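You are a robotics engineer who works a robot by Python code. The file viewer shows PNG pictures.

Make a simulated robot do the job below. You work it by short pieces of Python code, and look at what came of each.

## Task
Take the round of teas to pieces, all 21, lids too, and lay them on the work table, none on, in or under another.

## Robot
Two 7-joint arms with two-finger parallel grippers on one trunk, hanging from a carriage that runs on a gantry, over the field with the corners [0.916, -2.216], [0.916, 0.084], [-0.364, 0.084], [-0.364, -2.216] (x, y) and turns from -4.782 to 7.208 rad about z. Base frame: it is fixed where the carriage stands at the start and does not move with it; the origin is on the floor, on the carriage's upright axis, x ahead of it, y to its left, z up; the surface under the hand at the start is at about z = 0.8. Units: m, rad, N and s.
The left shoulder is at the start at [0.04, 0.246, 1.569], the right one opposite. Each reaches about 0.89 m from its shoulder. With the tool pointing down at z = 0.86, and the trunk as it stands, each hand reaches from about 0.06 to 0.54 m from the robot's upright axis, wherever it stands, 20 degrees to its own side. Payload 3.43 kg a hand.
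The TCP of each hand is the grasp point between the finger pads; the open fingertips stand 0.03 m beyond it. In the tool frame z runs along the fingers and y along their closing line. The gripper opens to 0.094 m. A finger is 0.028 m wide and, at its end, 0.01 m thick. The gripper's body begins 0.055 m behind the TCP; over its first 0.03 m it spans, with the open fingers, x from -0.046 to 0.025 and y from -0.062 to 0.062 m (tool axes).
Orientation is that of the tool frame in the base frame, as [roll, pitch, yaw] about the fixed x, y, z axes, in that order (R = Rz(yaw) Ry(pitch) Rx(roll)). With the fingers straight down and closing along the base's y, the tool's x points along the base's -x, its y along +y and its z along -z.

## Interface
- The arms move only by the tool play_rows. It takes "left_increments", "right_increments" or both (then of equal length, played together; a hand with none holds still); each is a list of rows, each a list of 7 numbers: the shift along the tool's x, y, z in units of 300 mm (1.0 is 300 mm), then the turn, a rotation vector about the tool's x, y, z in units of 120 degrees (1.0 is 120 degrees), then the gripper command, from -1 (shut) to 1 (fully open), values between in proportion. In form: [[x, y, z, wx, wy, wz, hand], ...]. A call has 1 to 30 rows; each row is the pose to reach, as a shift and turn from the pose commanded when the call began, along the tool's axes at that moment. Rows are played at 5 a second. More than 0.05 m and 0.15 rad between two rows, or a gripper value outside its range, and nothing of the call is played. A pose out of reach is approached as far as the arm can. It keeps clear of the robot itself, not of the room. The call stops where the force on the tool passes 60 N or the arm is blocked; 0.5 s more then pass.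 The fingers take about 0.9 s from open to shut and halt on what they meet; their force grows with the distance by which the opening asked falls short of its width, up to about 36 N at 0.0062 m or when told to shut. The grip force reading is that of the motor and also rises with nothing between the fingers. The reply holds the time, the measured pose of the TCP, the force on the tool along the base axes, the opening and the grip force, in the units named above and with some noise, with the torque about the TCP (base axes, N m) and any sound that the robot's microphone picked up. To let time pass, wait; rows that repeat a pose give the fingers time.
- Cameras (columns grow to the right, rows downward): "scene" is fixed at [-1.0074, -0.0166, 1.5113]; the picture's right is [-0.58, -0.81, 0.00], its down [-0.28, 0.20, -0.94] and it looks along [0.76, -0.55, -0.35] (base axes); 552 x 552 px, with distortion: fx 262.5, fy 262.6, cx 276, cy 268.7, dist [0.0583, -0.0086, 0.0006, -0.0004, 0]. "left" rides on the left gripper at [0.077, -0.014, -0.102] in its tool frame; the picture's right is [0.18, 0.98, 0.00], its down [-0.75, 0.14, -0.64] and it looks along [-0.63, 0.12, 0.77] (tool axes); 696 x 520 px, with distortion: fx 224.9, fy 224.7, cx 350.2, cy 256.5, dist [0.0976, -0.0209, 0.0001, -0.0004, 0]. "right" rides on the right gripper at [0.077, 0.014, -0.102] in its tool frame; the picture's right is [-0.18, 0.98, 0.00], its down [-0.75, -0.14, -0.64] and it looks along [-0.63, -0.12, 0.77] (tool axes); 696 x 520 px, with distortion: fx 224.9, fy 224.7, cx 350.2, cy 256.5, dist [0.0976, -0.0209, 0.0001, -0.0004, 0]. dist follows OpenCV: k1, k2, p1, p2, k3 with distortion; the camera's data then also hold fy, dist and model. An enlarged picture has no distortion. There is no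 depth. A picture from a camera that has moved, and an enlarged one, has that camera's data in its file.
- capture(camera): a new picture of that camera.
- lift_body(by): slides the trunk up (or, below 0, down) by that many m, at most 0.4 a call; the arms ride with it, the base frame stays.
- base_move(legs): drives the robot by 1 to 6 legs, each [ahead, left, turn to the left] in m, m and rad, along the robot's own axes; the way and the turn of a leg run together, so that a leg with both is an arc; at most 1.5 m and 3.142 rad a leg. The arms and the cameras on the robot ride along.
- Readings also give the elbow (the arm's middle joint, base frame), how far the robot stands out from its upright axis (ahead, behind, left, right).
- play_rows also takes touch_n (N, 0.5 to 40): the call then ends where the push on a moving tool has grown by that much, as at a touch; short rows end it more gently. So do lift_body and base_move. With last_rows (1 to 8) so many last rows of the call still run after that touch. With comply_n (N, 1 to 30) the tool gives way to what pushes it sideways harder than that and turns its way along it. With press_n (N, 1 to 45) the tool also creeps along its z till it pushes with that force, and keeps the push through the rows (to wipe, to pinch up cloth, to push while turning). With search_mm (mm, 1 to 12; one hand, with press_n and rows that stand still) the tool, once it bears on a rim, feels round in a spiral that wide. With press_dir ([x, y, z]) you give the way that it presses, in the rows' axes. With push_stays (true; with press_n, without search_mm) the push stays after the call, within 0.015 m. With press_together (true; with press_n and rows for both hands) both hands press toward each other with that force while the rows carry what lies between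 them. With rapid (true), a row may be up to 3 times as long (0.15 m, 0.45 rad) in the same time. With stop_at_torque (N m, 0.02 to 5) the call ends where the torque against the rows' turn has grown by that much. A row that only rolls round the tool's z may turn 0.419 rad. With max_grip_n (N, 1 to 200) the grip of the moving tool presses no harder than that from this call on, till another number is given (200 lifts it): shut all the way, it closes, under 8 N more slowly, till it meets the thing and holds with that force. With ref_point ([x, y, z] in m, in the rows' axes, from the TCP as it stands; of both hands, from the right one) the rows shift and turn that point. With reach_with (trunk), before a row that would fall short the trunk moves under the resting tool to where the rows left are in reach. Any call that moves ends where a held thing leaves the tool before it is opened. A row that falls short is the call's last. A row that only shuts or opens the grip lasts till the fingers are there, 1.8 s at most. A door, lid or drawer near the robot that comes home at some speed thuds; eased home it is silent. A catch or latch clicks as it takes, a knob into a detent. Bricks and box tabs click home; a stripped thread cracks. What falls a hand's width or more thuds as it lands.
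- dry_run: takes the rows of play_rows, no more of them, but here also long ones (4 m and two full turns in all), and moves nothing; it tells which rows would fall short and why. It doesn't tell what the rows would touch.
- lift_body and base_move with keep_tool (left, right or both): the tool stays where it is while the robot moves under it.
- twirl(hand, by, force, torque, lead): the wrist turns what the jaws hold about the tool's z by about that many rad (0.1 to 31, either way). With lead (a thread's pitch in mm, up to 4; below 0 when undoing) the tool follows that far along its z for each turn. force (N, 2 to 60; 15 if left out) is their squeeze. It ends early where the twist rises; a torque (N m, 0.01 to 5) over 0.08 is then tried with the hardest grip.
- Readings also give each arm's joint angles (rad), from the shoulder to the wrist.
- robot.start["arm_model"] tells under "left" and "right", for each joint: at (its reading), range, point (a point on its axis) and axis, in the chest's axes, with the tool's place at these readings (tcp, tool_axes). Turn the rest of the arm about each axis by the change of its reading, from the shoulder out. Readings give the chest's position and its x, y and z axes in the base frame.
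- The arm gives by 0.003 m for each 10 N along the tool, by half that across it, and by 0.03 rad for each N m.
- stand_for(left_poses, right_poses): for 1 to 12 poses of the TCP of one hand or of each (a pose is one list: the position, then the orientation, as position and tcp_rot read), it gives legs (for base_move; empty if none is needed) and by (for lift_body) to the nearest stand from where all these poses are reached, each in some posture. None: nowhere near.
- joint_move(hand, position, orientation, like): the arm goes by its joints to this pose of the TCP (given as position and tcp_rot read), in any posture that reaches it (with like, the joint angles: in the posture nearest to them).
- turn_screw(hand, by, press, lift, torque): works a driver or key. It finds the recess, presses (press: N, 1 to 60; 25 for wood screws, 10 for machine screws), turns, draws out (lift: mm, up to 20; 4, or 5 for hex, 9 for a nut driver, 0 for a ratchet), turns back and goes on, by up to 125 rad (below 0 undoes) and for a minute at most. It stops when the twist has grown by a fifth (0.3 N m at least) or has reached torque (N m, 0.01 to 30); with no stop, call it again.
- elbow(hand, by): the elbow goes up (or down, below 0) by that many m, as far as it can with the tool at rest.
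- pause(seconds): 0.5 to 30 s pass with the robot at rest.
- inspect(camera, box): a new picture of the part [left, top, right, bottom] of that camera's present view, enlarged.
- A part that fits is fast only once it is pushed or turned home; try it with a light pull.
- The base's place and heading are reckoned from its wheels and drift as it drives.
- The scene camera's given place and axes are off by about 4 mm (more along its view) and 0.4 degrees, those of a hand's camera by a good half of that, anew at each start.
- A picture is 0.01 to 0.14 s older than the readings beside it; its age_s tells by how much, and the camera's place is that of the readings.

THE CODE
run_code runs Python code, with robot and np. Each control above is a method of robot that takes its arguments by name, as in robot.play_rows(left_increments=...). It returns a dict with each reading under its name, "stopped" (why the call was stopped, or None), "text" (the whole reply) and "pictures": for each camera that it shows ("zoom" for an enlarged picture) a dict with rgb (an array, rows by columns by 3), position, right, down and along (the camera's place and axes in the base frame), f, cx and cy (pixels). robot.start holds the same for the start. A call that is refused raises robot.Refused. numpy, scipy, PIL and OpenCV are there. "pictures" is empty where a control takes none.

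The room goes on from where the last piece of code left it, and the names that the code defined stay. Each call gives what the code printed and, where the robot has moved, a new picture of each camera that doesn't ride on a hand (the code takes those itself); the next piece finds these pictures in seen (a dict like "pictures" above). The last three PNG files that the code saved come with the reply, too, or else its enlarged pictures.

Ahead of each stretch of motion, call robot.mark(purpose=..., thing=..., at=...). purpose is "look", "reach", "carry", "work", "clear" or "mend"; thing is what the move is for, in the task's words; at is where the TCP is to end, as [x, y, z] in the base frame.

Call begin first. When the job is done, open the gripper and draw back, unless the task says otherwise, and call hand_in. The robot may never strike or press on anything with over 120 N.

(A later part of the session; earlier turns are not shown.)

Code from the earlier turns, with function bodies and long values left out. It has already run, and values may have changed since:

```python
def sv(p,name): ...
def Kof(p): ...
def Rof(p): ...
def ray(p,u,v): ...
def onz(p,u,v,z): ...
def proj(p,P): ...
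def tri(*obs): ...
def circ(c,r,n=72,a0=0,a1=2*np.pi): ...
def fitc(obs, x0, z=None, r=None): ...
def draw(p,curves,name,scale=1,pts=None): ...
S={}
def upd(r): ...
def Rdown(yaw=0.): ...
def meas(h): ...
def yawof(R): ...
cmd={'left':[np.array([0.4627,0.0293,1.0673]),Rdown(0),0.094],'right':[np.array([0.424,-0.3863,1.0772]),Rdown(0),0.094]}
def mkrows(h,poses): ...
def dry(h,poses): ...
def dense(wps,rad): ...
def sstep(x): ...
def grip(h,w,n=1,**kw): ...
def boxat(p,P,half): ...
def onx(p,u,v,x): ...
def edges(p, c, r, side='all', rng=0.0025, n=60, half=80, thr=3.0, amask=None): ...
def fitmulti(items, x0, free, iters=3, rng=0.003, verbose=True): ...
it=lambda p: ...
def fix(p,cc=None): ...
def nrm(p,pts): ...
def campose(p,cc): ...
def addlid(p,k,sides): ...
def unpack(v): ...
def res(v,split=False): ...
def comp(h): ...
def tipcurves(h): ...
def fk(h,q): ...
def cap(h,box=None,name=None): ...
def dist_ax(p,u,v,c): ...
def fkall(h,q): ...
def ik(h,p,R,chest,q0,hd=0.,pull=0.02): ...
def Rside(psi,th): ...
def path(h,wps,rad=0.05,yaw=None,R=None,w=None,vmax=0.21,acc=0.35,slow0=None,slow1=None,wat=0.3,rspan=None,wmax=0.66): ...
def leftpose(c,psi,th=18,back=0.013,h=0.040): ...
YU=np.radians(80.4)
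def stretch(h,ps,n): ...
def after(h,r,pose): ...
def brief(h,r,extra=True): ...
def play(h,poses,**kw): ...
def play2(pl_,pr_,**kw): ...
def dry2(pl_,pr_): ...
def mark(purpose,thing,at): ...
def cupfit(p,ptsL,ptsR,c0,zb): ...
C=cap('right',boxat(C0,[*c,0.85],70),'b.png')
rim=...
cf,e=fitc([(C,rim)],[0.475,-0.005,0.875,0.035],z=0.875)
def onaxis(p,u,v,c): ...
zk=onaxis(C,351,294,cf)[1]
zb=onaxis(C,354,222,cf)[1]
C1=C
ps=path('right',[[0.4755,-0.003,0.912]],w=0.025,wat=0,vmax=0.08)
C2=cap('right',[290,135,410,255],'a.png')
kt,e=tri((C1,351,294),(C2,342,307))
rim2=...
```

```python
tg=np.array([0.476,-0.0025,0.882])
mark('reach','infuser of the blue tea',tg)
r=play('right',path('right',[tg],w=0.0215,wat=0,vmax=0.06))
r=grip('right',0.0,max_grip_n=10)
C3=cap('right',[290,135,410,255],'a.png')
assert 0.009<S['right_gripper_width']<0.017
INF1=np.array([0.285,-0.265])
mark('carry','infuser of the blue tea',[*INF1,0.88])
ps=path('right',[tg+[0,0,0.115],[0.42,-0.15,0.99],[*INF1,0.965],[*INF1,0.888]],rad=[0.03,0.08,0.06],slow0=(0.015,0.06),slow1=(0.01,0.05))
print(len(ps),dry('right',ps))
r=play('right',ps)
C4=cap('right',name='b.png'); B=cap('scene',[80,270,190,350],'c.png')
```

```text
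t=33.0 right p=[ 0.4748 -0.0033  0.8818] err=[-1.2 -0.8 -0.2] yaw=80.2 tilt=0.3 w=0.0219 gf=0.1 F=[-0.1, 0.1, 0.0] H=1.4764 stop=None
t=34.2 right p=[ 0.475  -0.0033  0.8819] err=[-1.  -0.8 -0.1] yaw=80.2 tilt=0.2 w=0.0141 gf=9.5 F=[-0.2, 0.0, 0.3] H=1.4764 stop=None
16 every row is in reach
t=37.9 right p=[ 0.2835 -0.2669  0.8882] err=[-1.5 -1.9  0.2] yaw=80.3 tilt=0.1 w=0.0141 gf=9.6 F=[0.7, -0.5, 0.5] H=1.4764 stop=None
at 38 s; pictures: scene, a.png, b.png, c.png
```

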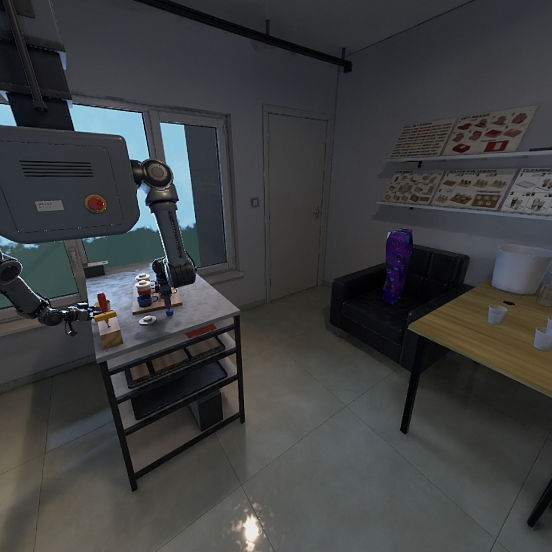

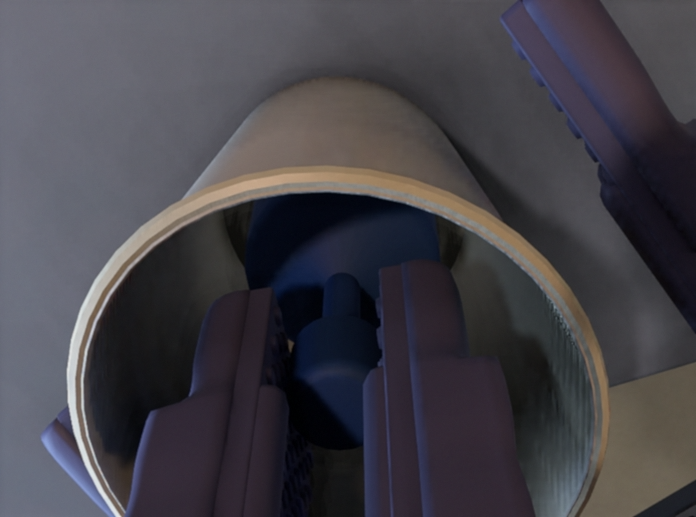

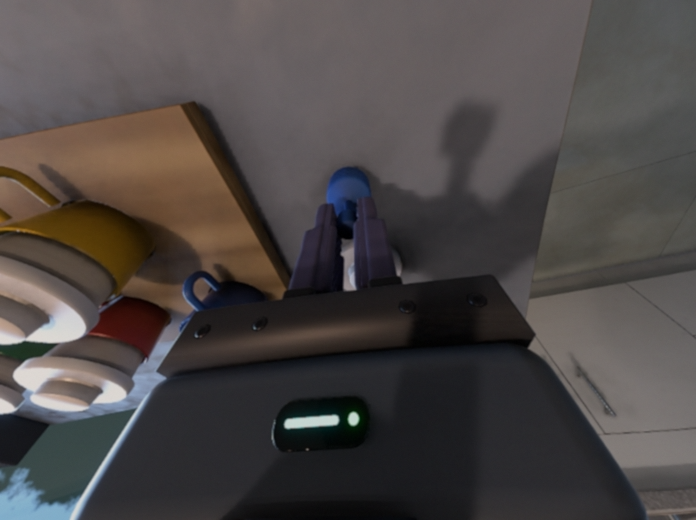

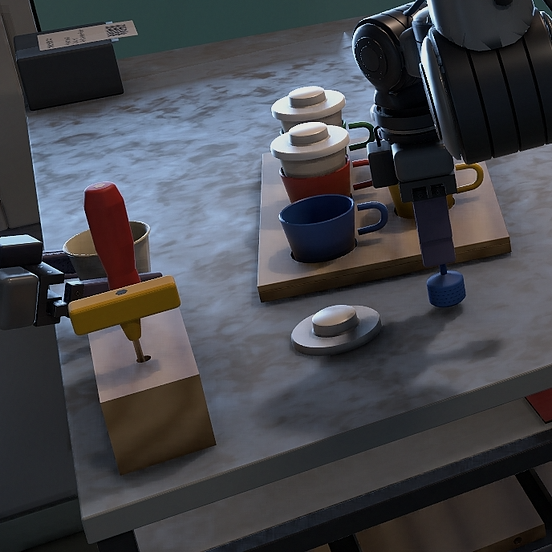

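```python
def touchdown(h='right',step=0.003,n=6,f=2.5):
    p0=cmd[h][0].copy(); return play(h,[(p0+[0,0,-step*(i+1)],cmd[h][1],cmd[h][2]) for i in range(n)],touch_n=f)
r=touchdown()
assert r['stopped']
p0=cmd['right'][0].copy()
mark('clear','infuser of the blue tea',p0+[0,0,0.04])
r=grip('right',0.032)
HB=np.array([0.4484,-0.1884])
mark('reach','holder of the blue tea',[*HB,0.875])
ps=path('right',[p0+[0,0,0.07],[*HB,0.95],[*HB,0.925]],rad=[0.04,0.03],w=0.088,wat=0.15,slow0=(0.012,0.06))
print(len(ps),dry('right',ps))
r=play('right',ps)
C0=cap('right',name='b.png'); C=cap('right',[260,100,440,235],'a.png'); B=cap('scene',[80,270,190,350],'c.png')
```

```text
t=39.4 right p=[ 0.2856 -0.2641  0.8799] err=[0. 0. 0.] yaw=80.3 tilt=0.2 w=0.0141 gf=9.6 F=[0.2, 0.6, 0.4] H=1.4763 stop=stopped in row 5 (right hand): the force on the tool changed by as much as was asked; the commanded pose now lies on the row's line, as far along as the tool got
   | stopped in row 5 (right hand): the force on the tool changed by as much as was asked; the commanded pose now lies on the row's line, as far along as the tool got
t=40.2 right p=[ 0.2827 -0.2643  0.8781] err=[-2.9 -0.2 -1.8] yaw=80.3 tilt=0.2 w=0.0321 gf=0.1 F=[0.5, 0.0, -0.1] H=1.4764 stop=None
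10 every row is in reach
t=42.6 right p=[ 0.4477 -0.1907  0.9238] err=[-0.7 -2.3 -1.2] yaw=80.4 tilt=0.1 w=0.0878 gf=0.0 F=[0.2, 0.1, -1.4] H=1.4764 stop=None
at 43 s; pictures: scene, b.png, a.png, c.png
```

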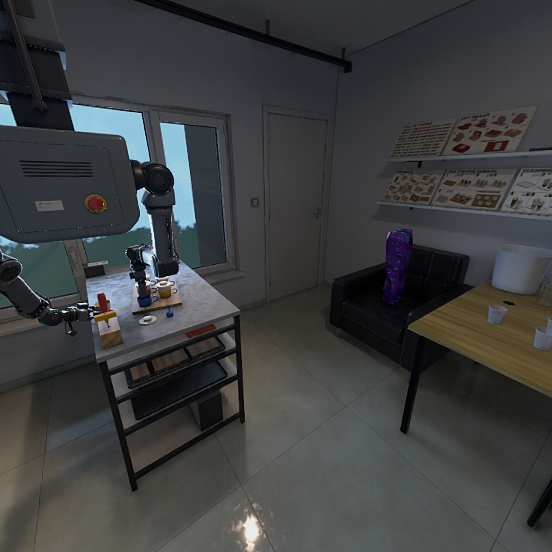

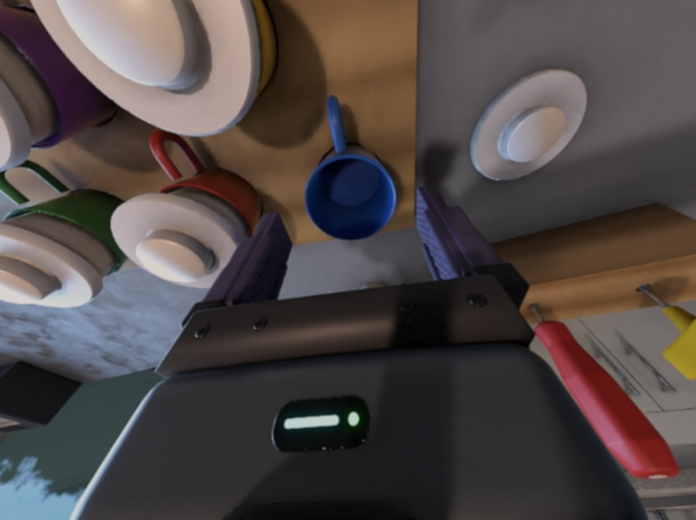

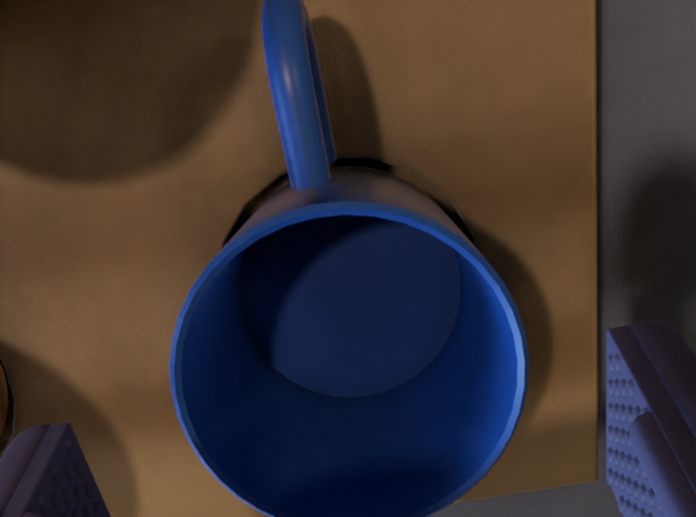

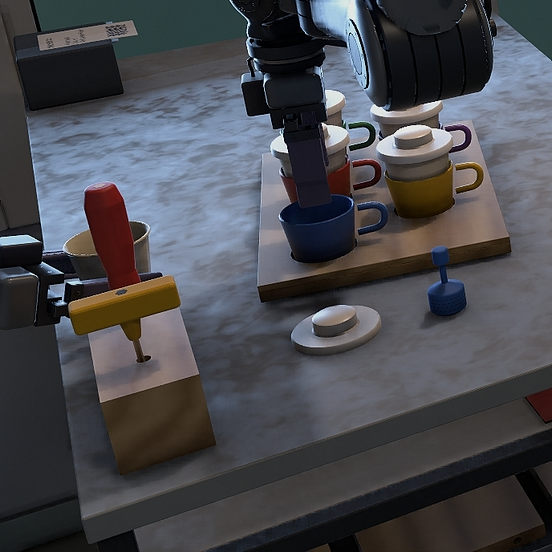

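```python
cmd['right'][0]=cmd['right'][0]+[-0.0009,-0.0008,0]
def touchdown(h='right',step=0.003,n=6,f=2.5):
    p0=cmd[h][0].copy(); R0=cmd[h][1]; r=play(h,[(p0+[0,0,-step*(i+1)],R0,cmd[h][2]) for i in range(n)],touch_n=f)
    if r['stopped']: cmd[h][0]=np.r_[p0[:2],meas(h)[0][2]]; cmd[h][1]=R0
    return r
hr=[(171,370),(182,305),(220,248),(275,213),(340,202),(410,212),(470,245),(512,300),(527,365),(515,420),(470,490),(215,485),(185,430)]
hf,e=fitc([(C,hr)],[0.448,-0.188,0.865,0.035],r=0.035); print(hf,e)
tg=np.array([hf[0],hf[1],0.875]); print(tg)
assert np.linalg.norm(hf[:2]-HB)<0.005
r=play('right',path('right',[tg+[0,0,0.03],tg],rad=0.01,vmax=0.09))
C=cap('right',[260,100,440,300],'a.png')
r=grip('right',0.0,max_grip_n=10)
```

```text
[ 0.4488 -0.1864  0.865   0.035 ] 0.0004455999747333687
[ 0.4488 -0.1864  0.875 ]
t=44.2 right p=[ 0.4489 -0.1862  0.8725] err=[ 0.1  0.2 -2.5] yaw=80.4 tilt=0.1 w=0.0878 gf=0.1 F=[0.3, 0.1, -0.2] H=1.4764 stop=None
t=46.0 right p=[ 0.449  -0.1861  0.8725] err=[ 0.2  0.3 -2.5] yaw=80.4 tilt=0.1 w=0.0709 gf=9.4 F=[0.2, 0.8, 0.1] H=1.4764 stop=None
at 46 s; pictures: scene, a.png
```

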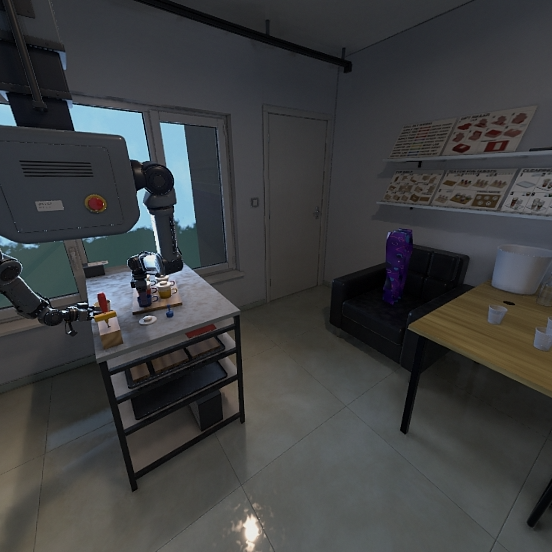

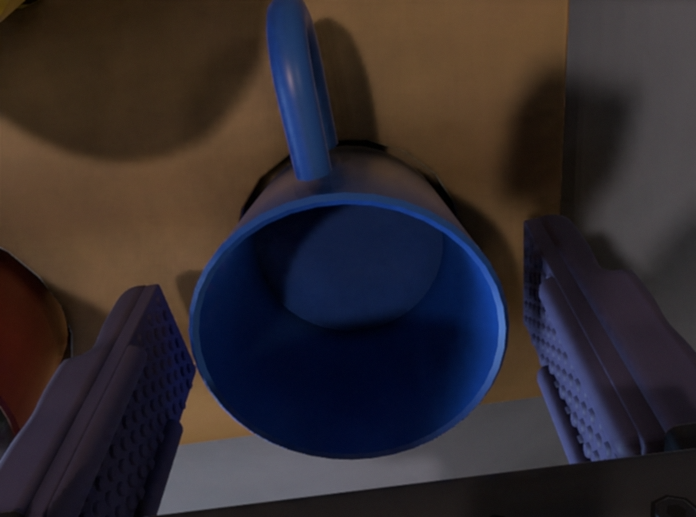

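```python
HP1=np.array([0.275,-0.375])
mark('carry','holder of the blue tea',[*HP1,0.86])
p0=cmd['right'][0].copy()
ps=path('right',[p0+[0,0,0.075],[0.365,-0.235,0.955],[HP1[0]+0.01,HP1[1]+0.005,0.945],[*HP1,0.868]],rad=[0.05,0.06,0.05],slow0=(0.012,0.05),slow1=(0.01,0.05))
print(len(ps),dry('right',ps))
r=play('right',ps)
r=touchdown()
C0=cap('right',name='b.png'); B=cap('scene',[100,270,210,350],'c.png')
```

```text
13 every row is in reach
t=48.9 right p=[ 0.2754 -0.3761  0.8647] err=[ 0.4 -1.1 -3.3] yaw=80.4 tilt=0.1 w=0.0709 gf=9.4 F=[0.8, 0.4, 0.3] H=1.4764 stop=None
t=50.3 right p=[ 0.2753 -0.375   0.8595] err=[0. 0. 0.] yaw=80.4 tilt=0.1 w=0.0709 gf=9.2 F=[-0.4, -0.6, 0.3] H=1.4763 stop=stopped in row 4 (right hand): the force on the tool changed by as much as was asked; the commanded pose now lies on the row's line, as far along as the tool got
   | stopped in row 4 (right hand): the force on the tool changed by as much as was asked; the commanded pose now lies on the row's line, as far along as the tool got
at 50 s; pictures: scene, b.png, c.png
```

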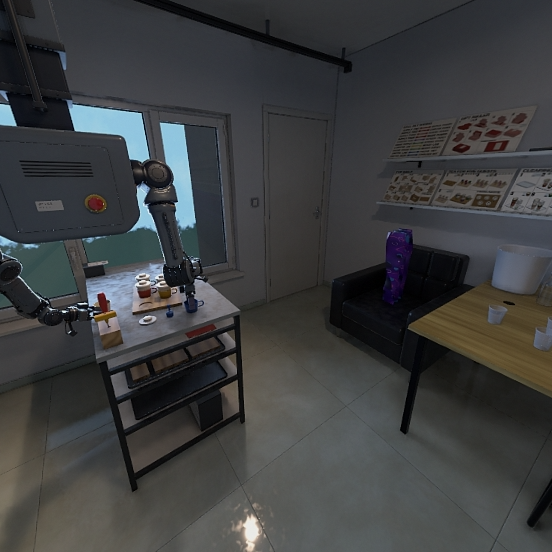

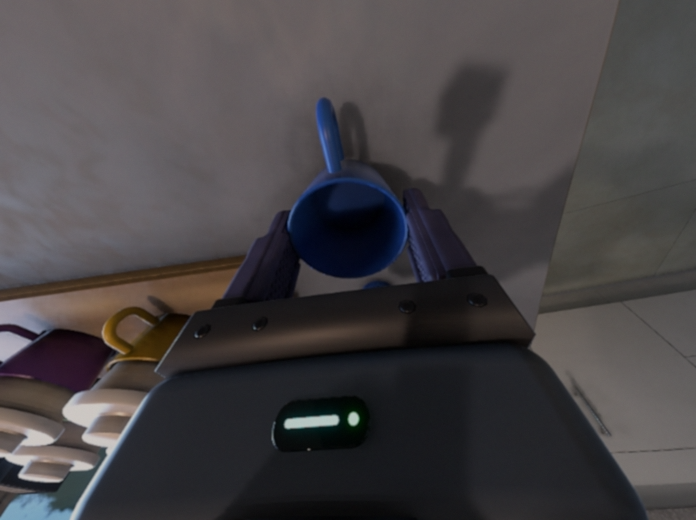

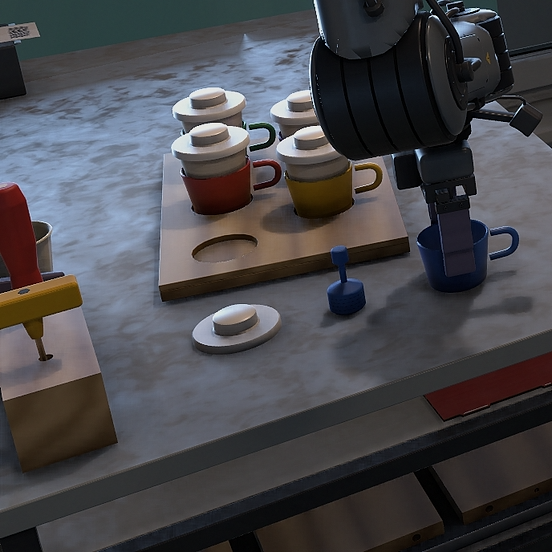

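```python
CUPS=[(0.475,-0.005),(0.58,-0.005),(0.68,-0.005),(0.78,-0.005),(0.88,-0.005)]
TEA={'r':np.array([0.5676,-0.2085]),'y':np.array([0.4901,-0.3004]),'p':np.array([0.609,-0.3204]),'g':np.array([0.687,-0.2286])}
def seq(h,pts,Rs):
    return [(np.array(p),R,0.05) for p,R in zip(pts,Rs)]
def test(bx,by,H,teas,cups):
    sh=np.array([-bx,-by,1.4764-H]); print('stand',bx,by,H)
    for t,ci in zip(teas,cups):
        c=CUPS[ci]; T=TEA[t]
        pl,Rl=leftpose(c,-82); print('  L',ci,dry('left',seq('left',[pl-0.08*Rl[:,2]+sh,pl+sh],[Rl]*2))[:150])
        pts=[np.r_[T,0.97],np.r_[T,0.928],np.r_[T,1.0],np.r_[c,0.99],np.r_[c,0.88],np.r_[T,0.87]]
        print('  R',t,dry('right',seq('right',[p+sh for p in pts],[Rdown(YU)]*len(pts)))[:150])
test(0.20,0,1.45,'ry',(1,2))
test(0.20,0,1.43,'ry',(1,2))
test(0.36,0,1.43,'gp',(3,4))
test(0.37,0,1.42,'pg',(3,4))
test(0.39,0,1.43,'pg',(3,4))
test(0.38,0.05,1.43,'pg',(3,4))
```

```text
stand 0.2 0 1.45
  L 1 every row is in reach
  R r every row is in reach
  L 2 every row is in reach
  R y every row is in reach
stand 0.2 0 1.43
  L 1 every row is in reach
  R r every row is in reach
  L 2 every row is in reach
  R y every row is in reach
stand 0.36 0 1.43
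  L 3 every row is in reach
  R g every row is in reach
  L 4 every row is in reach
  R p every row is in reach
stand 0.37 0 1.42
  L 3 every row is in reach
  R p every row is in reach
  L 4 every row is in reach
  R g every row is in reach
stand 0.39 0 1.43
  L 3 every row is in reach
  R p every row is in reach
  L 4 every row is in reach
  R g every row is in reach
stand 0.38 0.05 1.43
  L 3 every row is in reach
  R p every row is in reach
  L 4 every row is in reach
  R g every row is in reach
at 50 s; pictures: scene
```

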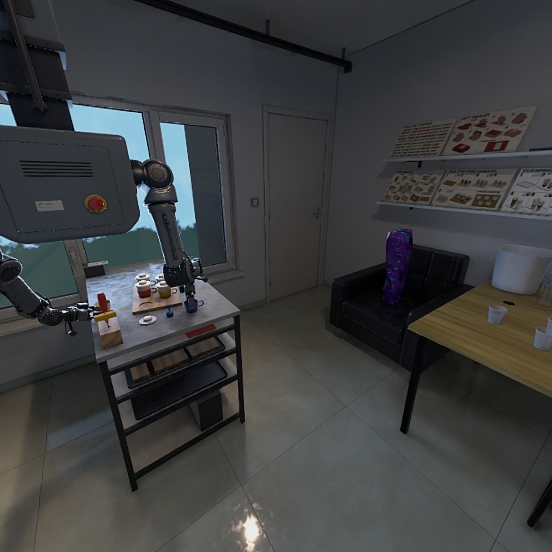

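```python
p0=cmd['right'][0].copy()
mark('clear','holder of the blue tea',p0+[0,0,0.05])
r=grip('right',0.086)
BX=0.21; DH=-0.04
T=TEA['r']
pr_=path('right',[p0+[0,0,0.11],[T[0]-BX,T[1],0.972-DH]],rad=0.06,w=0.058,wat=0.3,slow0=(0.015,0.07))
pl,Rl=leftpose(CUPS[2],-82,h=0.033); wait=pl-0.085*Rl[:,2]-[BX,0,DH]
l0,R0_=cmd['left'][:2]
pl_=path('left',[l0-0.06*R0_[:,2],wait],rad=0.03,R=Rl,rspan=(0.45,1),w=0.08,wat=0.7)
print(wait,len(pl_),len(pr_)); pl_=stretch('left',pl_,len(pr_)); print(dry2(pl_,pr_))
mark('reach','lid of the red tea',[*T,0.928])
r=play2(pl_,pr_)
bef={h:meas(h)[0] for h in cmd}
r=robot.base_move(legs=[[BX,0,0]]); upd(r); print(r['stopped'],r['robot x, y, heading'],r['chest position'],r['chest axes'])
r=robot.lift_body(by=DH); upd(r); print(r['stopped'],r['chest position'])
for h in cmd:
    cmd[h][0]=cmd[h][0]+meas(h)[0]-bef[h]; brief(h,r,False)
C0=cap('right',name='b.png'); C=cap('right',[270,110,430,250],'a.png'); B=cap('scene',[60,240,210,350],'c.png')
```

```text
t=50.9 right p=[ 0.2753 -0.3751  0.8595] err=[ 0.3 -0.1  0. ] yaw=80.4 tilt=0.1 w=0.0857 gf=0.0 F=[0.2, 0.7, -0.6] H=1.4764 stop=None
[0.457  0.0873 0.9018] 6 11
every row is in reach
t=54.2 left p=[0.4574 0.0879 0.9002] err=[ 0.4  0.6 -1.6] yaw=-82.9 tilt=72.4 w=0.0802 gf=0.0 F=[1.2, -0.1, 0.4] H=1.4758 stop=None
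t=54.2 right p=[ 0.3574 -0.2092  1.0112] err=[-0.2 -0.7 -0.8] yaw=80.1 tilt=0.1 w=0.0617 gf=0.1 F=[-0.2, 0.0, 0.5] H=1.4758 stop=None
None [0.2101, 0.0016, 0.001] [0.2087, -0.0005, 1.4749] [[1.0, 0.0, -0.0002], [0.0, 1.0, 0.0], [0.0002, 0.0, 1.0]]
None [0.2091, 0.0003, 1.4349]
t=57.4 left p=[0.6662 0.0881 0.8596] err=[ 0.4  0.6 -1.6] yaw=-82.9 tilt=72.4 w=0.0802 gf=0.0 F=[-0.3, 0.4, -0.4] H=1.4349 stop=None
t=57.4 right p=[ 0.5674 -0.2084  0.9727] err=[-0.2 -0.7 -0.8] yaw=80.1 tilt=0.1 w=0.0583 gf=0.0 F=[0.4, 0.3, 0.4] H=1.4349 stop=None
at 57 s; pictures: scene, b.png, a.png, c.png
```

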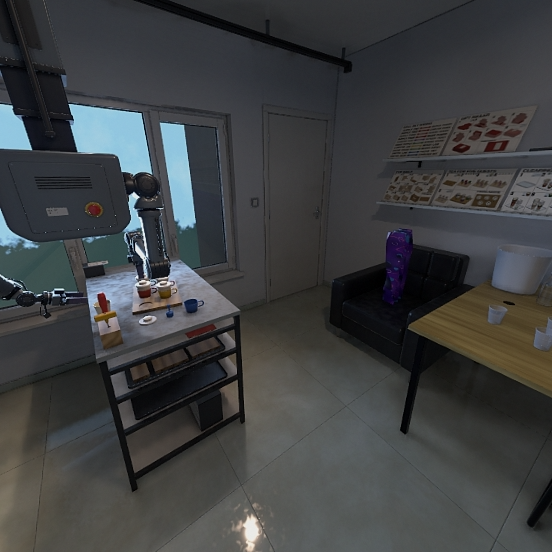

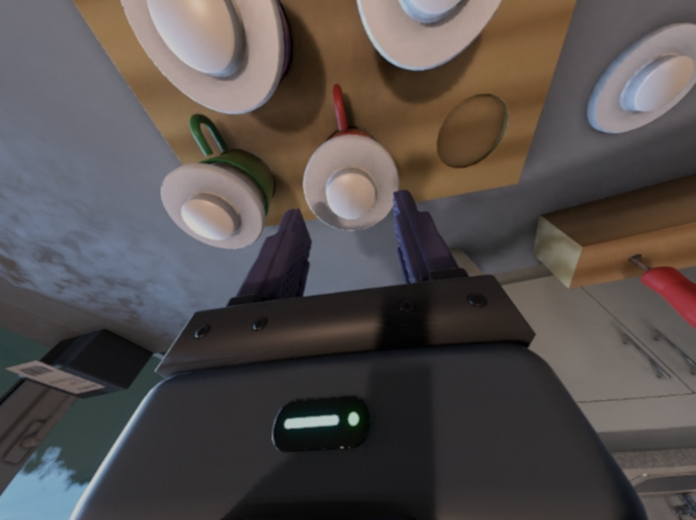

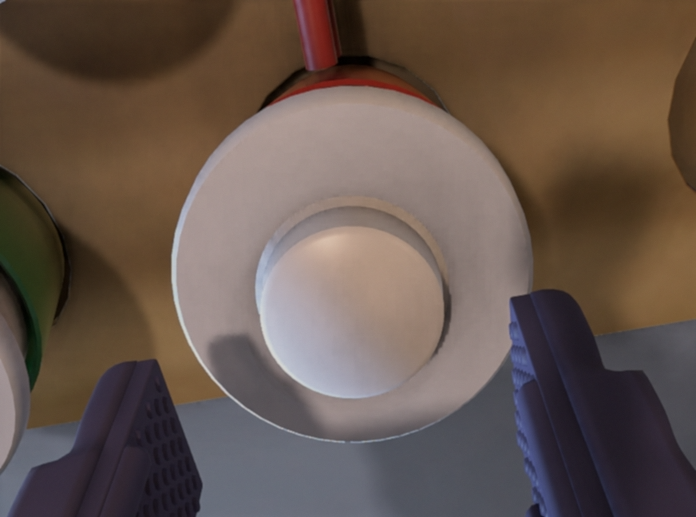

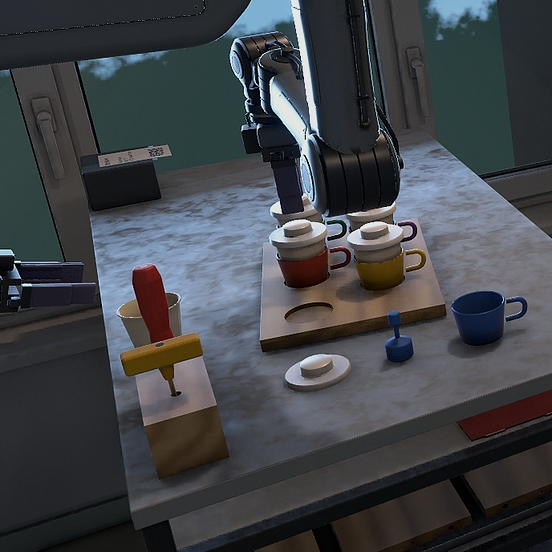

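```python
def lidfit(p,c,z=0.8961,free=('x','y'),sides=None):
    sides=sides or [(0,(100,260)),(-0.009,'near')]
    x=dict(x=c[0],y=c[1],z=z)
    x=fitmulti([(p,dz,0.0384,sd) for dz,sd in sides],x,list(free),rng=0.005,verbose=False)
    x=fitmulti([(p,dz,0.0384,sd) for dz,sd in sides],x,list(free),rng=0.002)
    return np.array([x['x'],x['y'],x['z']])
lr=lidfit(C,TEA['r']); lidfit(C,TEA['r'],free=('x','y','z'))
cur=[circ(lr,0.0384)]
for k in 'gpy':
    l=lidfit(C0,TEA[k]); cur.append(circ(l,0.0384)); print(k,l[:2]-TEA[k])
draw(C0,cur,'a.png',1.6); draw(C,cur[:1],'b.png',1.2)
```

```text
{'x': 0.5669, 'y': -0.2062, 'z': 0.8961} [(28, 0.29), (26, 0.13)]
{'x': 0.5669, 'y': -0.2064, 'z': 0.8967} [(28, 0.31), (28, 0.15)]
{'x': 0.6846, 'y': -0.2265, 'z': 0.8961} [(30, 0.21), (24, 0.36)]
g [-0.0024  0.0021]
{'x': 0.6088, 'y': -0.3164, 'z': 0.8961} [(15, 0.14), (18, 0.1)]
p [-0.0002  0.004 ]
{'x': 0.4915, 'y': -0.2963, 'z': 0.8961} [(4, 0.35), (18, 0.07)]
y [0.0014 0.0041]
at 57 s; pictures: a.png, b.png
```

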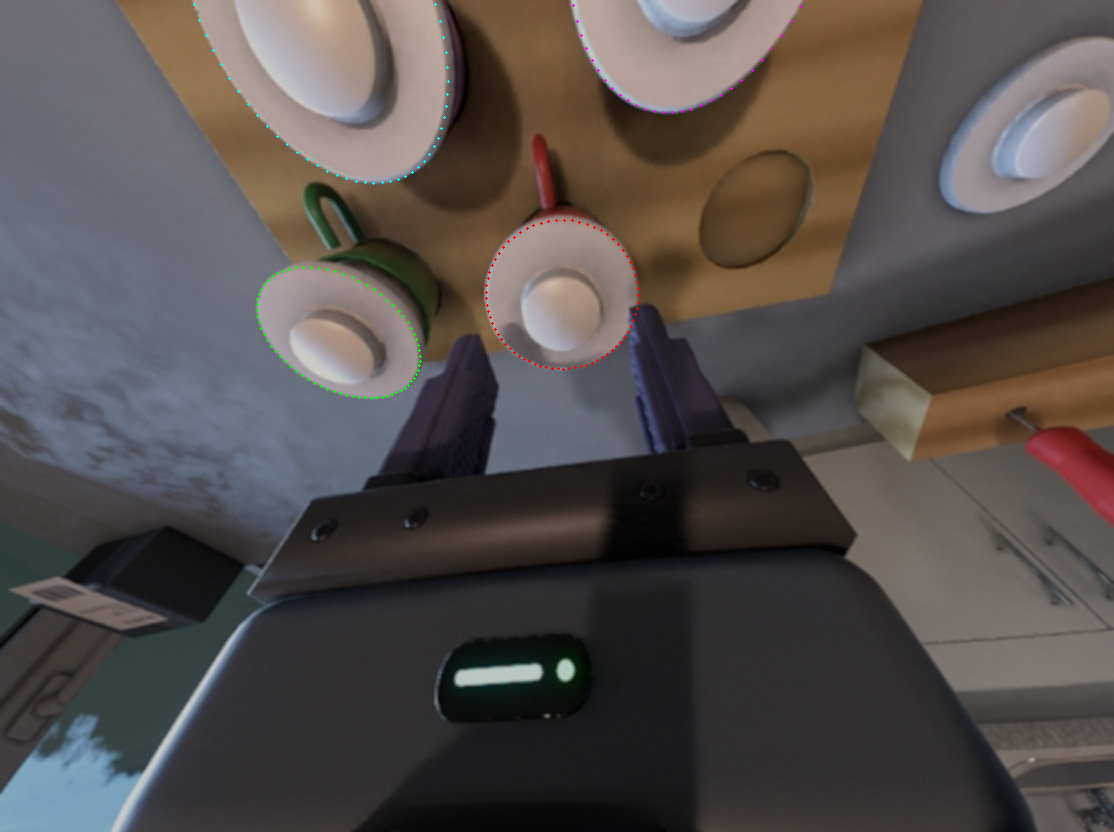

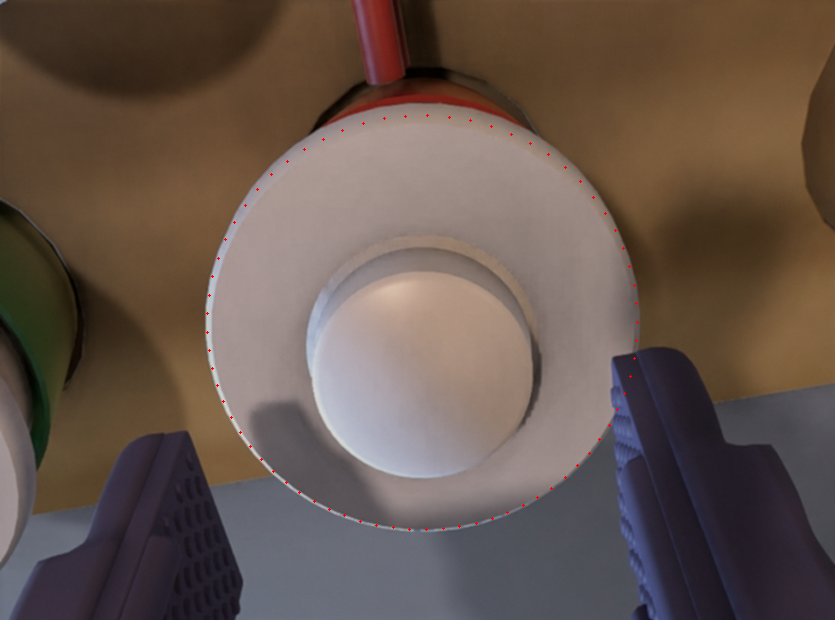

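```python
TEA.update(r=lr[:2],g=np.array([0.6855,-0.2265]),p=np.array([0.6088,-0.3170]),y=np.array([0.4908,-0.2968]))
NAME=dict(r='red',g='green',p='purple',y='yellow')
ZG={}
def take_cup(k,l):
    tg=np.array([l[0],l[1]-0.0005,0.9293]); mark('reach',f'lid of the {NAME[k]} tea',tg)
    play('right',path('right',[tg+[0,0,0.018],tg],rad=0.01,vmax=0.08,slow1=(0.008,0.035)))
    z=meas('right')[0][2]; assert 0.9265<z<0.9312,z
    grip('right',0.0,max_grip_n=17); ZG[k]=meas('right')[0][2]
    assert 0.035<S['right_gripper_width']<0.039
def carry_cup(k,ci,via=(),lvia=None):
    c=CUPS[ci]; p0=cmd['right'][0].copy(); zt=ZG[k]-0.0177+0.0007
    pr_=path('right',[np.r_[p0[:2],1.005]]+[np.r_[v,1.003] for v in via]+[[c[0],c[1],0.995],[c[0],c[1],zt]],rad=[0.03]+[0.06]*len(via)+[0.04],slow0=(0.01,0.06),slow1=(0.008,0.03))
    pl,Rl=leftpose(c,-82,h=0.033)
    pl_=path('left',(lvia or [])+[pl-0.06*Rl[:,2],pl],R=Rl,rad=0.03,w=0.08,wat=0)
    n=len(pr_); m=max(len(pl_),n-6); pl_=stretch('left',pl_,m); pl_=pl_+[pl_[-1]]*(n-m)
    d=dry2(pl_,pr_); print(n,d); assert d.startswith('every')
    mark('carry',f'lidded cup of the {NAME[k]} tea',[c[0],c[1],zt])
    play2(pl_,pr_)
def check_cup(ci):
    A=cap('left',[220,60,490,290],'a.png'); C=cap('right',[230,90,470,270],'b.png')
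    l=lidfit(C,CUPS[ci],z=0.8785,sides=[(0,(-100,-60)),(-0.0085,(-60,60)),(0,(160,200))])
    pm,Rm=meas('left'); print('in left frame',Rm.T@(np.r_[l[:2],0.831]-pm)); return l
take_cup('r',lr)
carry_cup('r',2)
l=check_cup(2)
```

```text
t=58.8 right p=[ 0.5657 -0.2066  0.9291] err=[-1.2  0.1 -0.2] yaw=80.2 tilt=0.0 w=0.0583 gf=0.0 F=[0.3, 0.5, 2.1] H=1.435 stop=None
t=61.1 right p=[ 0.5658 -0.2065  0.9291] err=[-1.1  0.2 -0.2] yaw=80.3 tilt=0.4 w=0.0373 gf=14.0 F=[0.3, -0.2, 2.6] H=1.4349 stop=None
13 every row is in reach
t=64.0 left p=[0.6777 0.0072 0.8351] err=[-0.6 -0.  -0.4] yaw=-82.9 tilt=72.4 w=0.0802 gf=0.1 F=[0.2, 0.5, 0.7] H=1.435 stop=None
t=64.0 right p=[ 0.6806 -0.006   0.9103] err=[ 0.6 -1.  -1.8] yaw=80.2 tilt=0.3 w=0.0373 gf=13.7 F=[-0.7, -1.0, 1.9] H=1.435 stop=None
{'x': 0.6811, 'y': -0.0056, 'z': 0.8785} [(12, 0.03), (30, 0.31), (30, 0.19)]
in left frame [-0.0001  0.0017  0.0138]
at 64 s; pictures: scene, a.png, b.png
```

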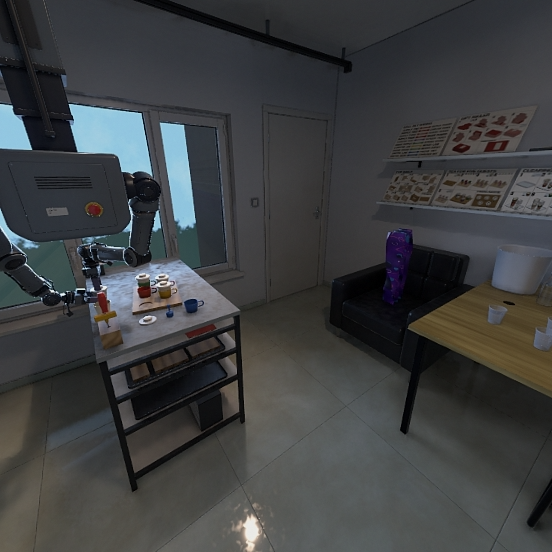

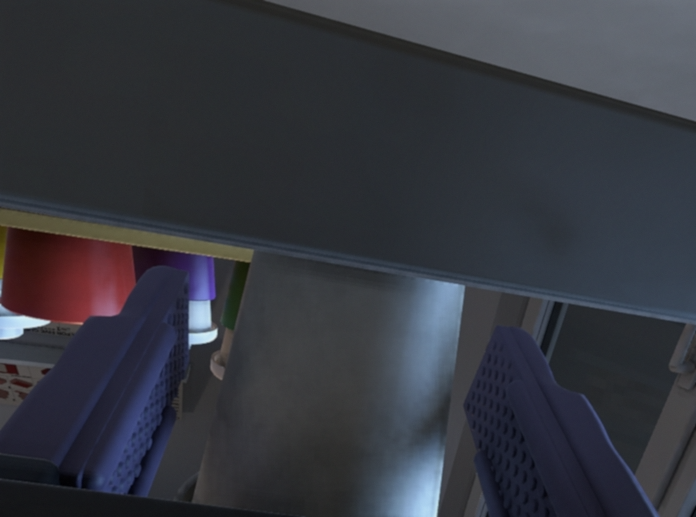

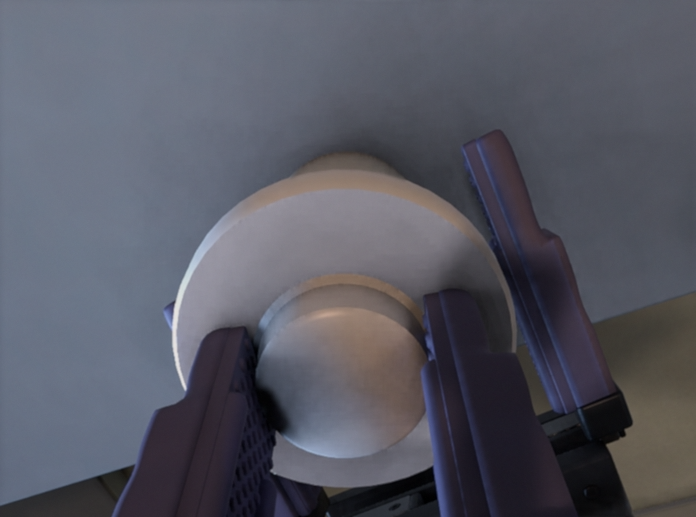

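```python
def hold_cup(k,l,w=0.055,f=8):
    pm,Rm=meas('left'); dy=(Rm.T@(np.r_[l[:2],0.831]-pm))[1]; assert abs(dy)<0.005
    p=cmd['left'][0]+cmd['left'][1][:,1]*dy; mark('work',f'cup of the {NAME[k]} tea: hold it',p)
    return play('left',[(p,cmd['left'][1],w)]*4,max_grip_n=f)
def pull_lid(k):
    p0=cmd['right'][0].copy(); mark('work',f'lid of the {NAME[k]} tea: pull it off',p0+[0,0,0.02])
    r=play('right',path('right',[p0+[0,0,0.02]],vmax=0.05,slow0=(0.008,0.02))); brief('left',r,False); return r
r=hold_cup('r',l)
A=cap('left',[220,60,490,290],'a.png')
```

```text
t=65.2 left p=[0.6793 0.008  0.8359] err=[-0.7  0.5  0.4] yaw=-82.8 tilt=72.6 w=0.0656 gf=0.3 F=[-2.4, 0.3, -0.2] H=1.4349 stop=None
at 65 s; pictures: scene, a.png
```

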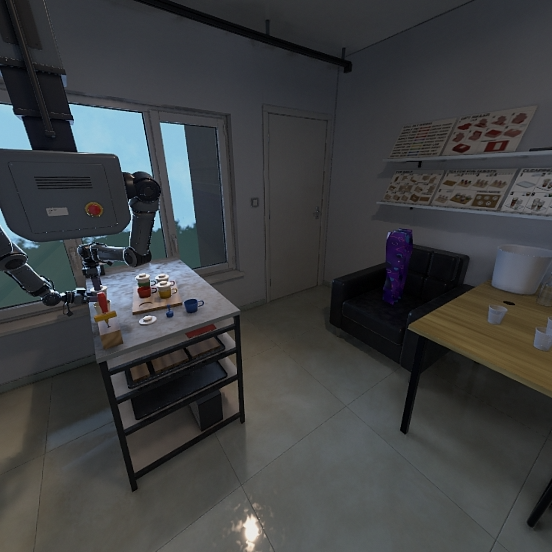

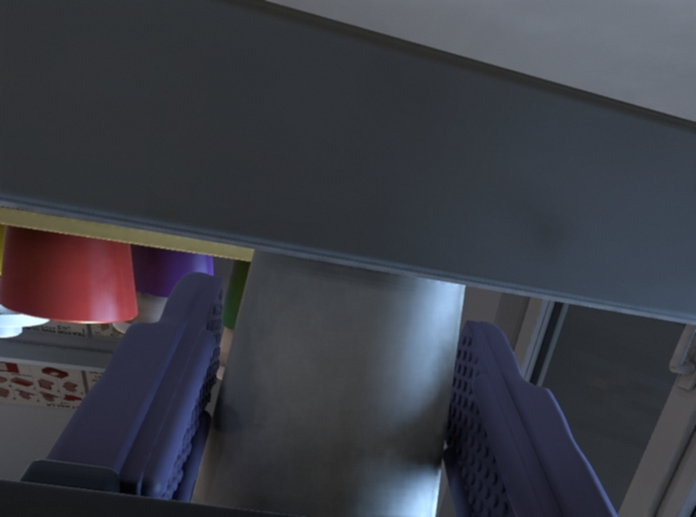

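```python
r=grip('left',0.055)
A=cap('left',[220,60,490,290],'a.png')
```

```text
t=65.7 left p=[0.6788 0.0079 0.8357] err=[-1.2  0.4  0.2] yaw=-82.7 tilt=72.7 w=0.0616 gf=5.5 F=[-2.6, -1.1, 1.0] H=1.4349 stop=None
at 66 s; pictures: scene, a.png
```

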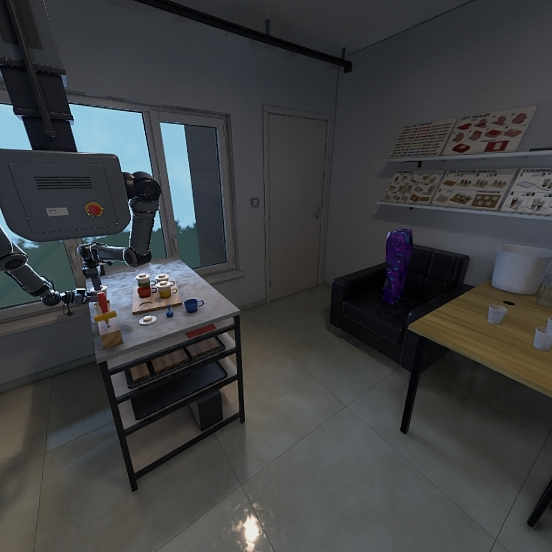

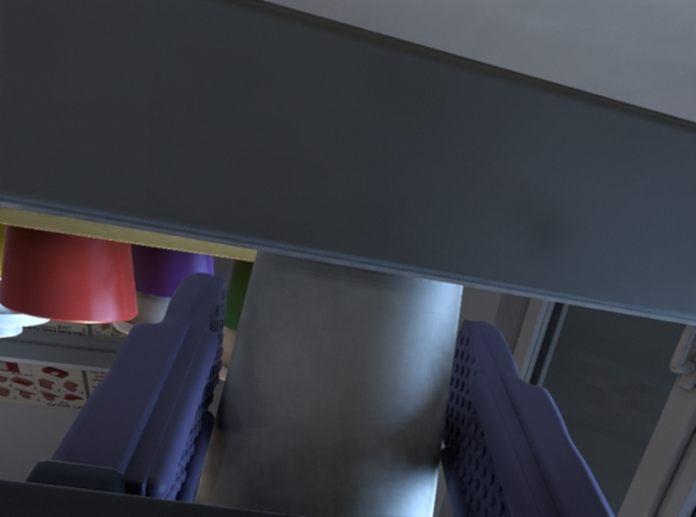

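```python
r=pull_lid('r')
A=cap('left',[220,60,490,290],'a.png'); C=cap('right',[230,90,470,270],'b.png'); B=cap('scene',[75,265,125,315],'c.png')
```

```text
t=66.9 right p=[ 0.6791 -0.0072  0.9301] err=[-0.9 -2.2 -2. ] yaw=80.4 tilt=0.3 w=0.0373 gf=14.0 F=[0.3, -0.3, 0.0] H=1.4349 stop=None
   | heard: pop
t=66.9 left p=[0.6806 0.0079 0.8353] err=[ 0.6  0.4 -0.2] yaw=-83.6 tilt=72.5 w=0.055 gf=2.0 F=[-0.3, -0.1, -0.5] H=1.4349 stop=None
at 67 s; pictures: scene, a.png, b.png, c.png
```

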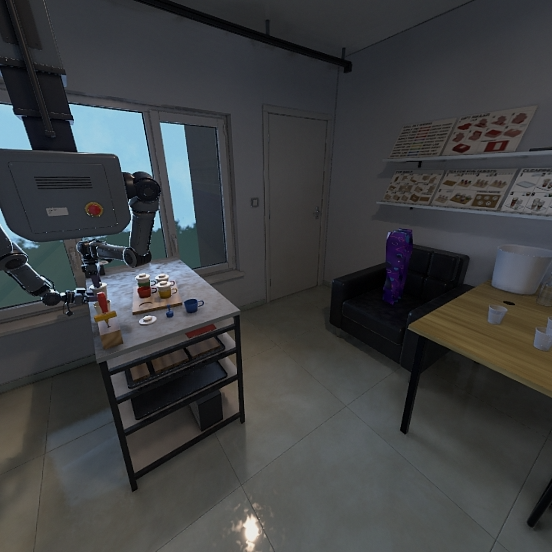

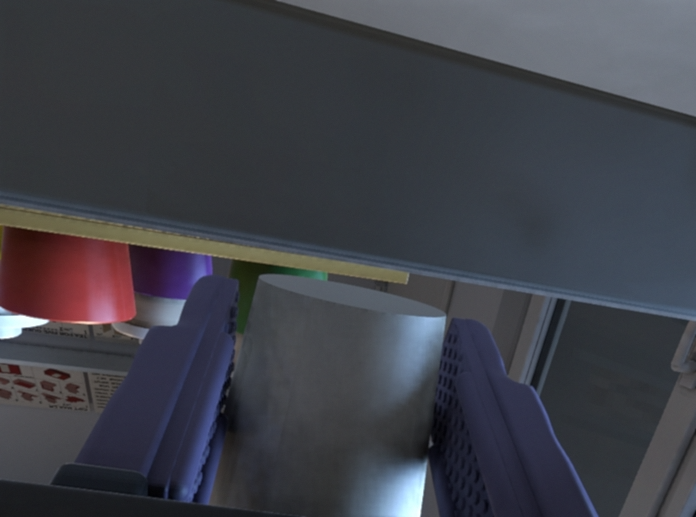

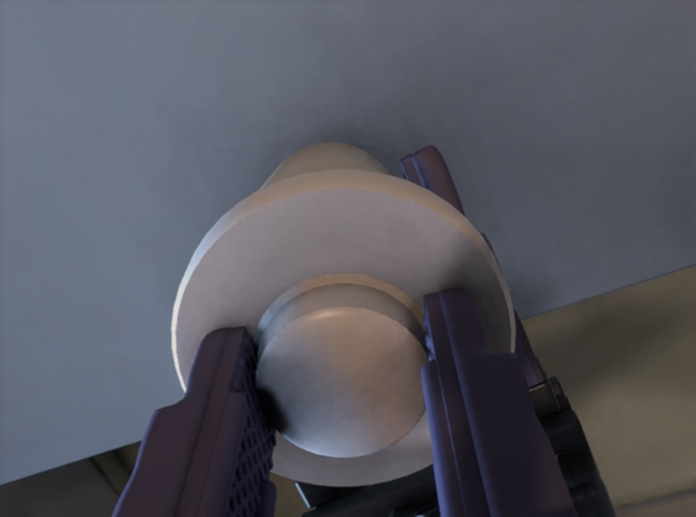

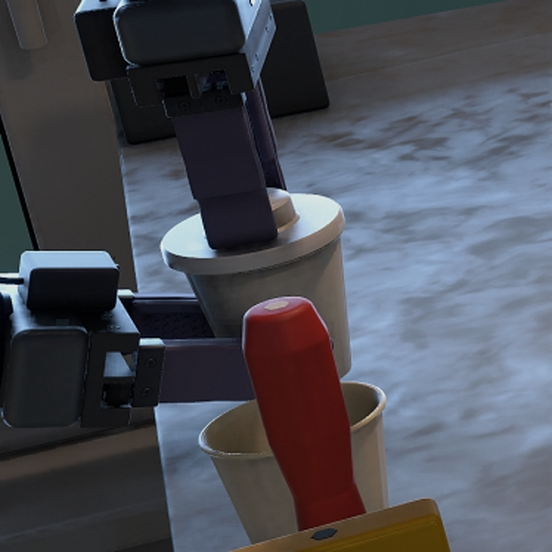

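```python
A=cap('left',[270,140,420,270],'a.png'); C=cap('right',[290,125,410,215],'b.png'); B=cap('scene',[86,280,114,308],'c.png')
```

```text
at 67 s; pictures: a.png, b.png, c.png
```

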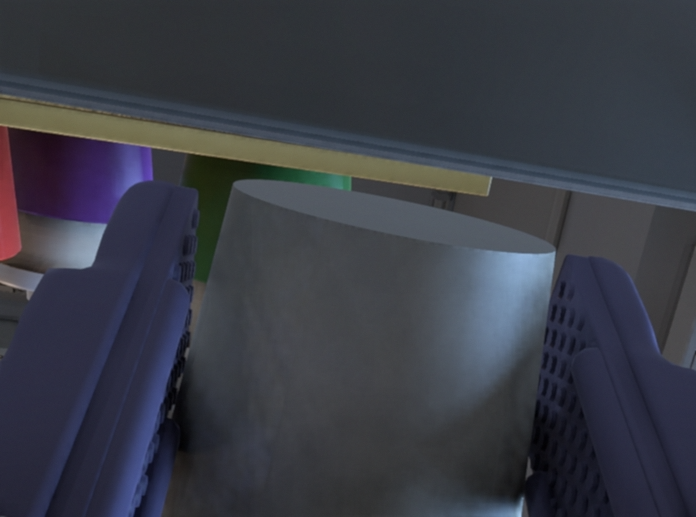

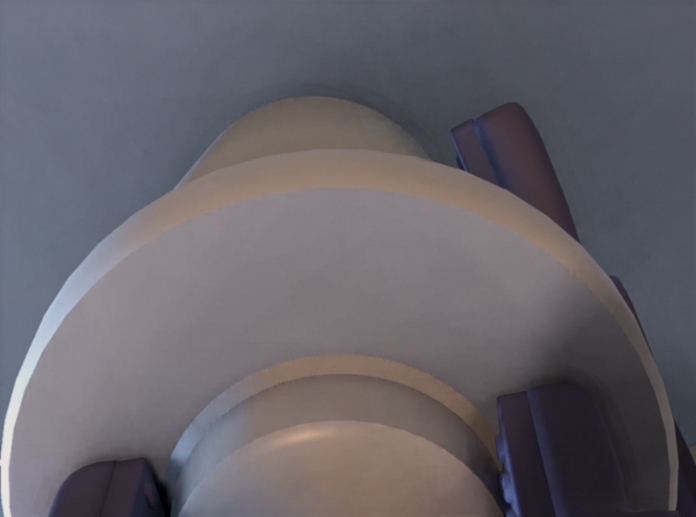

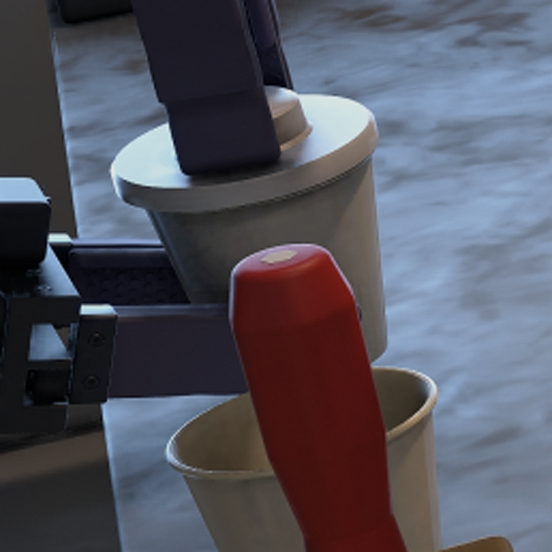

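```python
print('bottom centre',dist_ax(A,394,218,[0.681,-0.006]),'cam z',A['position'])
zb=dist_ax(A,394,218,[0.681,-0.006])[1]-0.0015
dz=float(np.clip(zb-0.798,0.006,0.0125)); print(zb,dz)
p0=cmd['left'][0].copy(); mark('carry','cup of the red tea: set it down',p0-[0,0,dz])
r=play('left',[(p0-[0,0,dz*f],cmd['left'][1],0.055) for f in (0.2,0.5,0.8,1.0)],touch_n=3)
A=cap('left',[270,140,420,270],'a.png'); C=cap('right',[290,125,410,215],'b.png'); B=cap('scene',[86,280,114,308],'c.png')
```

```text
bottom centre (0.001527390218384225, 0.811671585306531) cam z [0.6534 0.1208 0.7962]
0.8101715853065311 0.012171585306531063
t=67.5 left p=[0.6805 0.0079 0.8351] err=[0. 0. 0.] yaw=-83.3 tilt=72.5 w=0.0548 gf=1.3 F=[-0.5, -0.5, -0.2] H=1.4349 stop=stopped in row 1 (left hand): the held thing left the tool; the commanded pose is now the measured one
   | stopped in row 1 (left hand): the held thing left the tool; the commanded pose is now the measured one
at 68 s; pictures: scene, a.png, b.png, c.png
```

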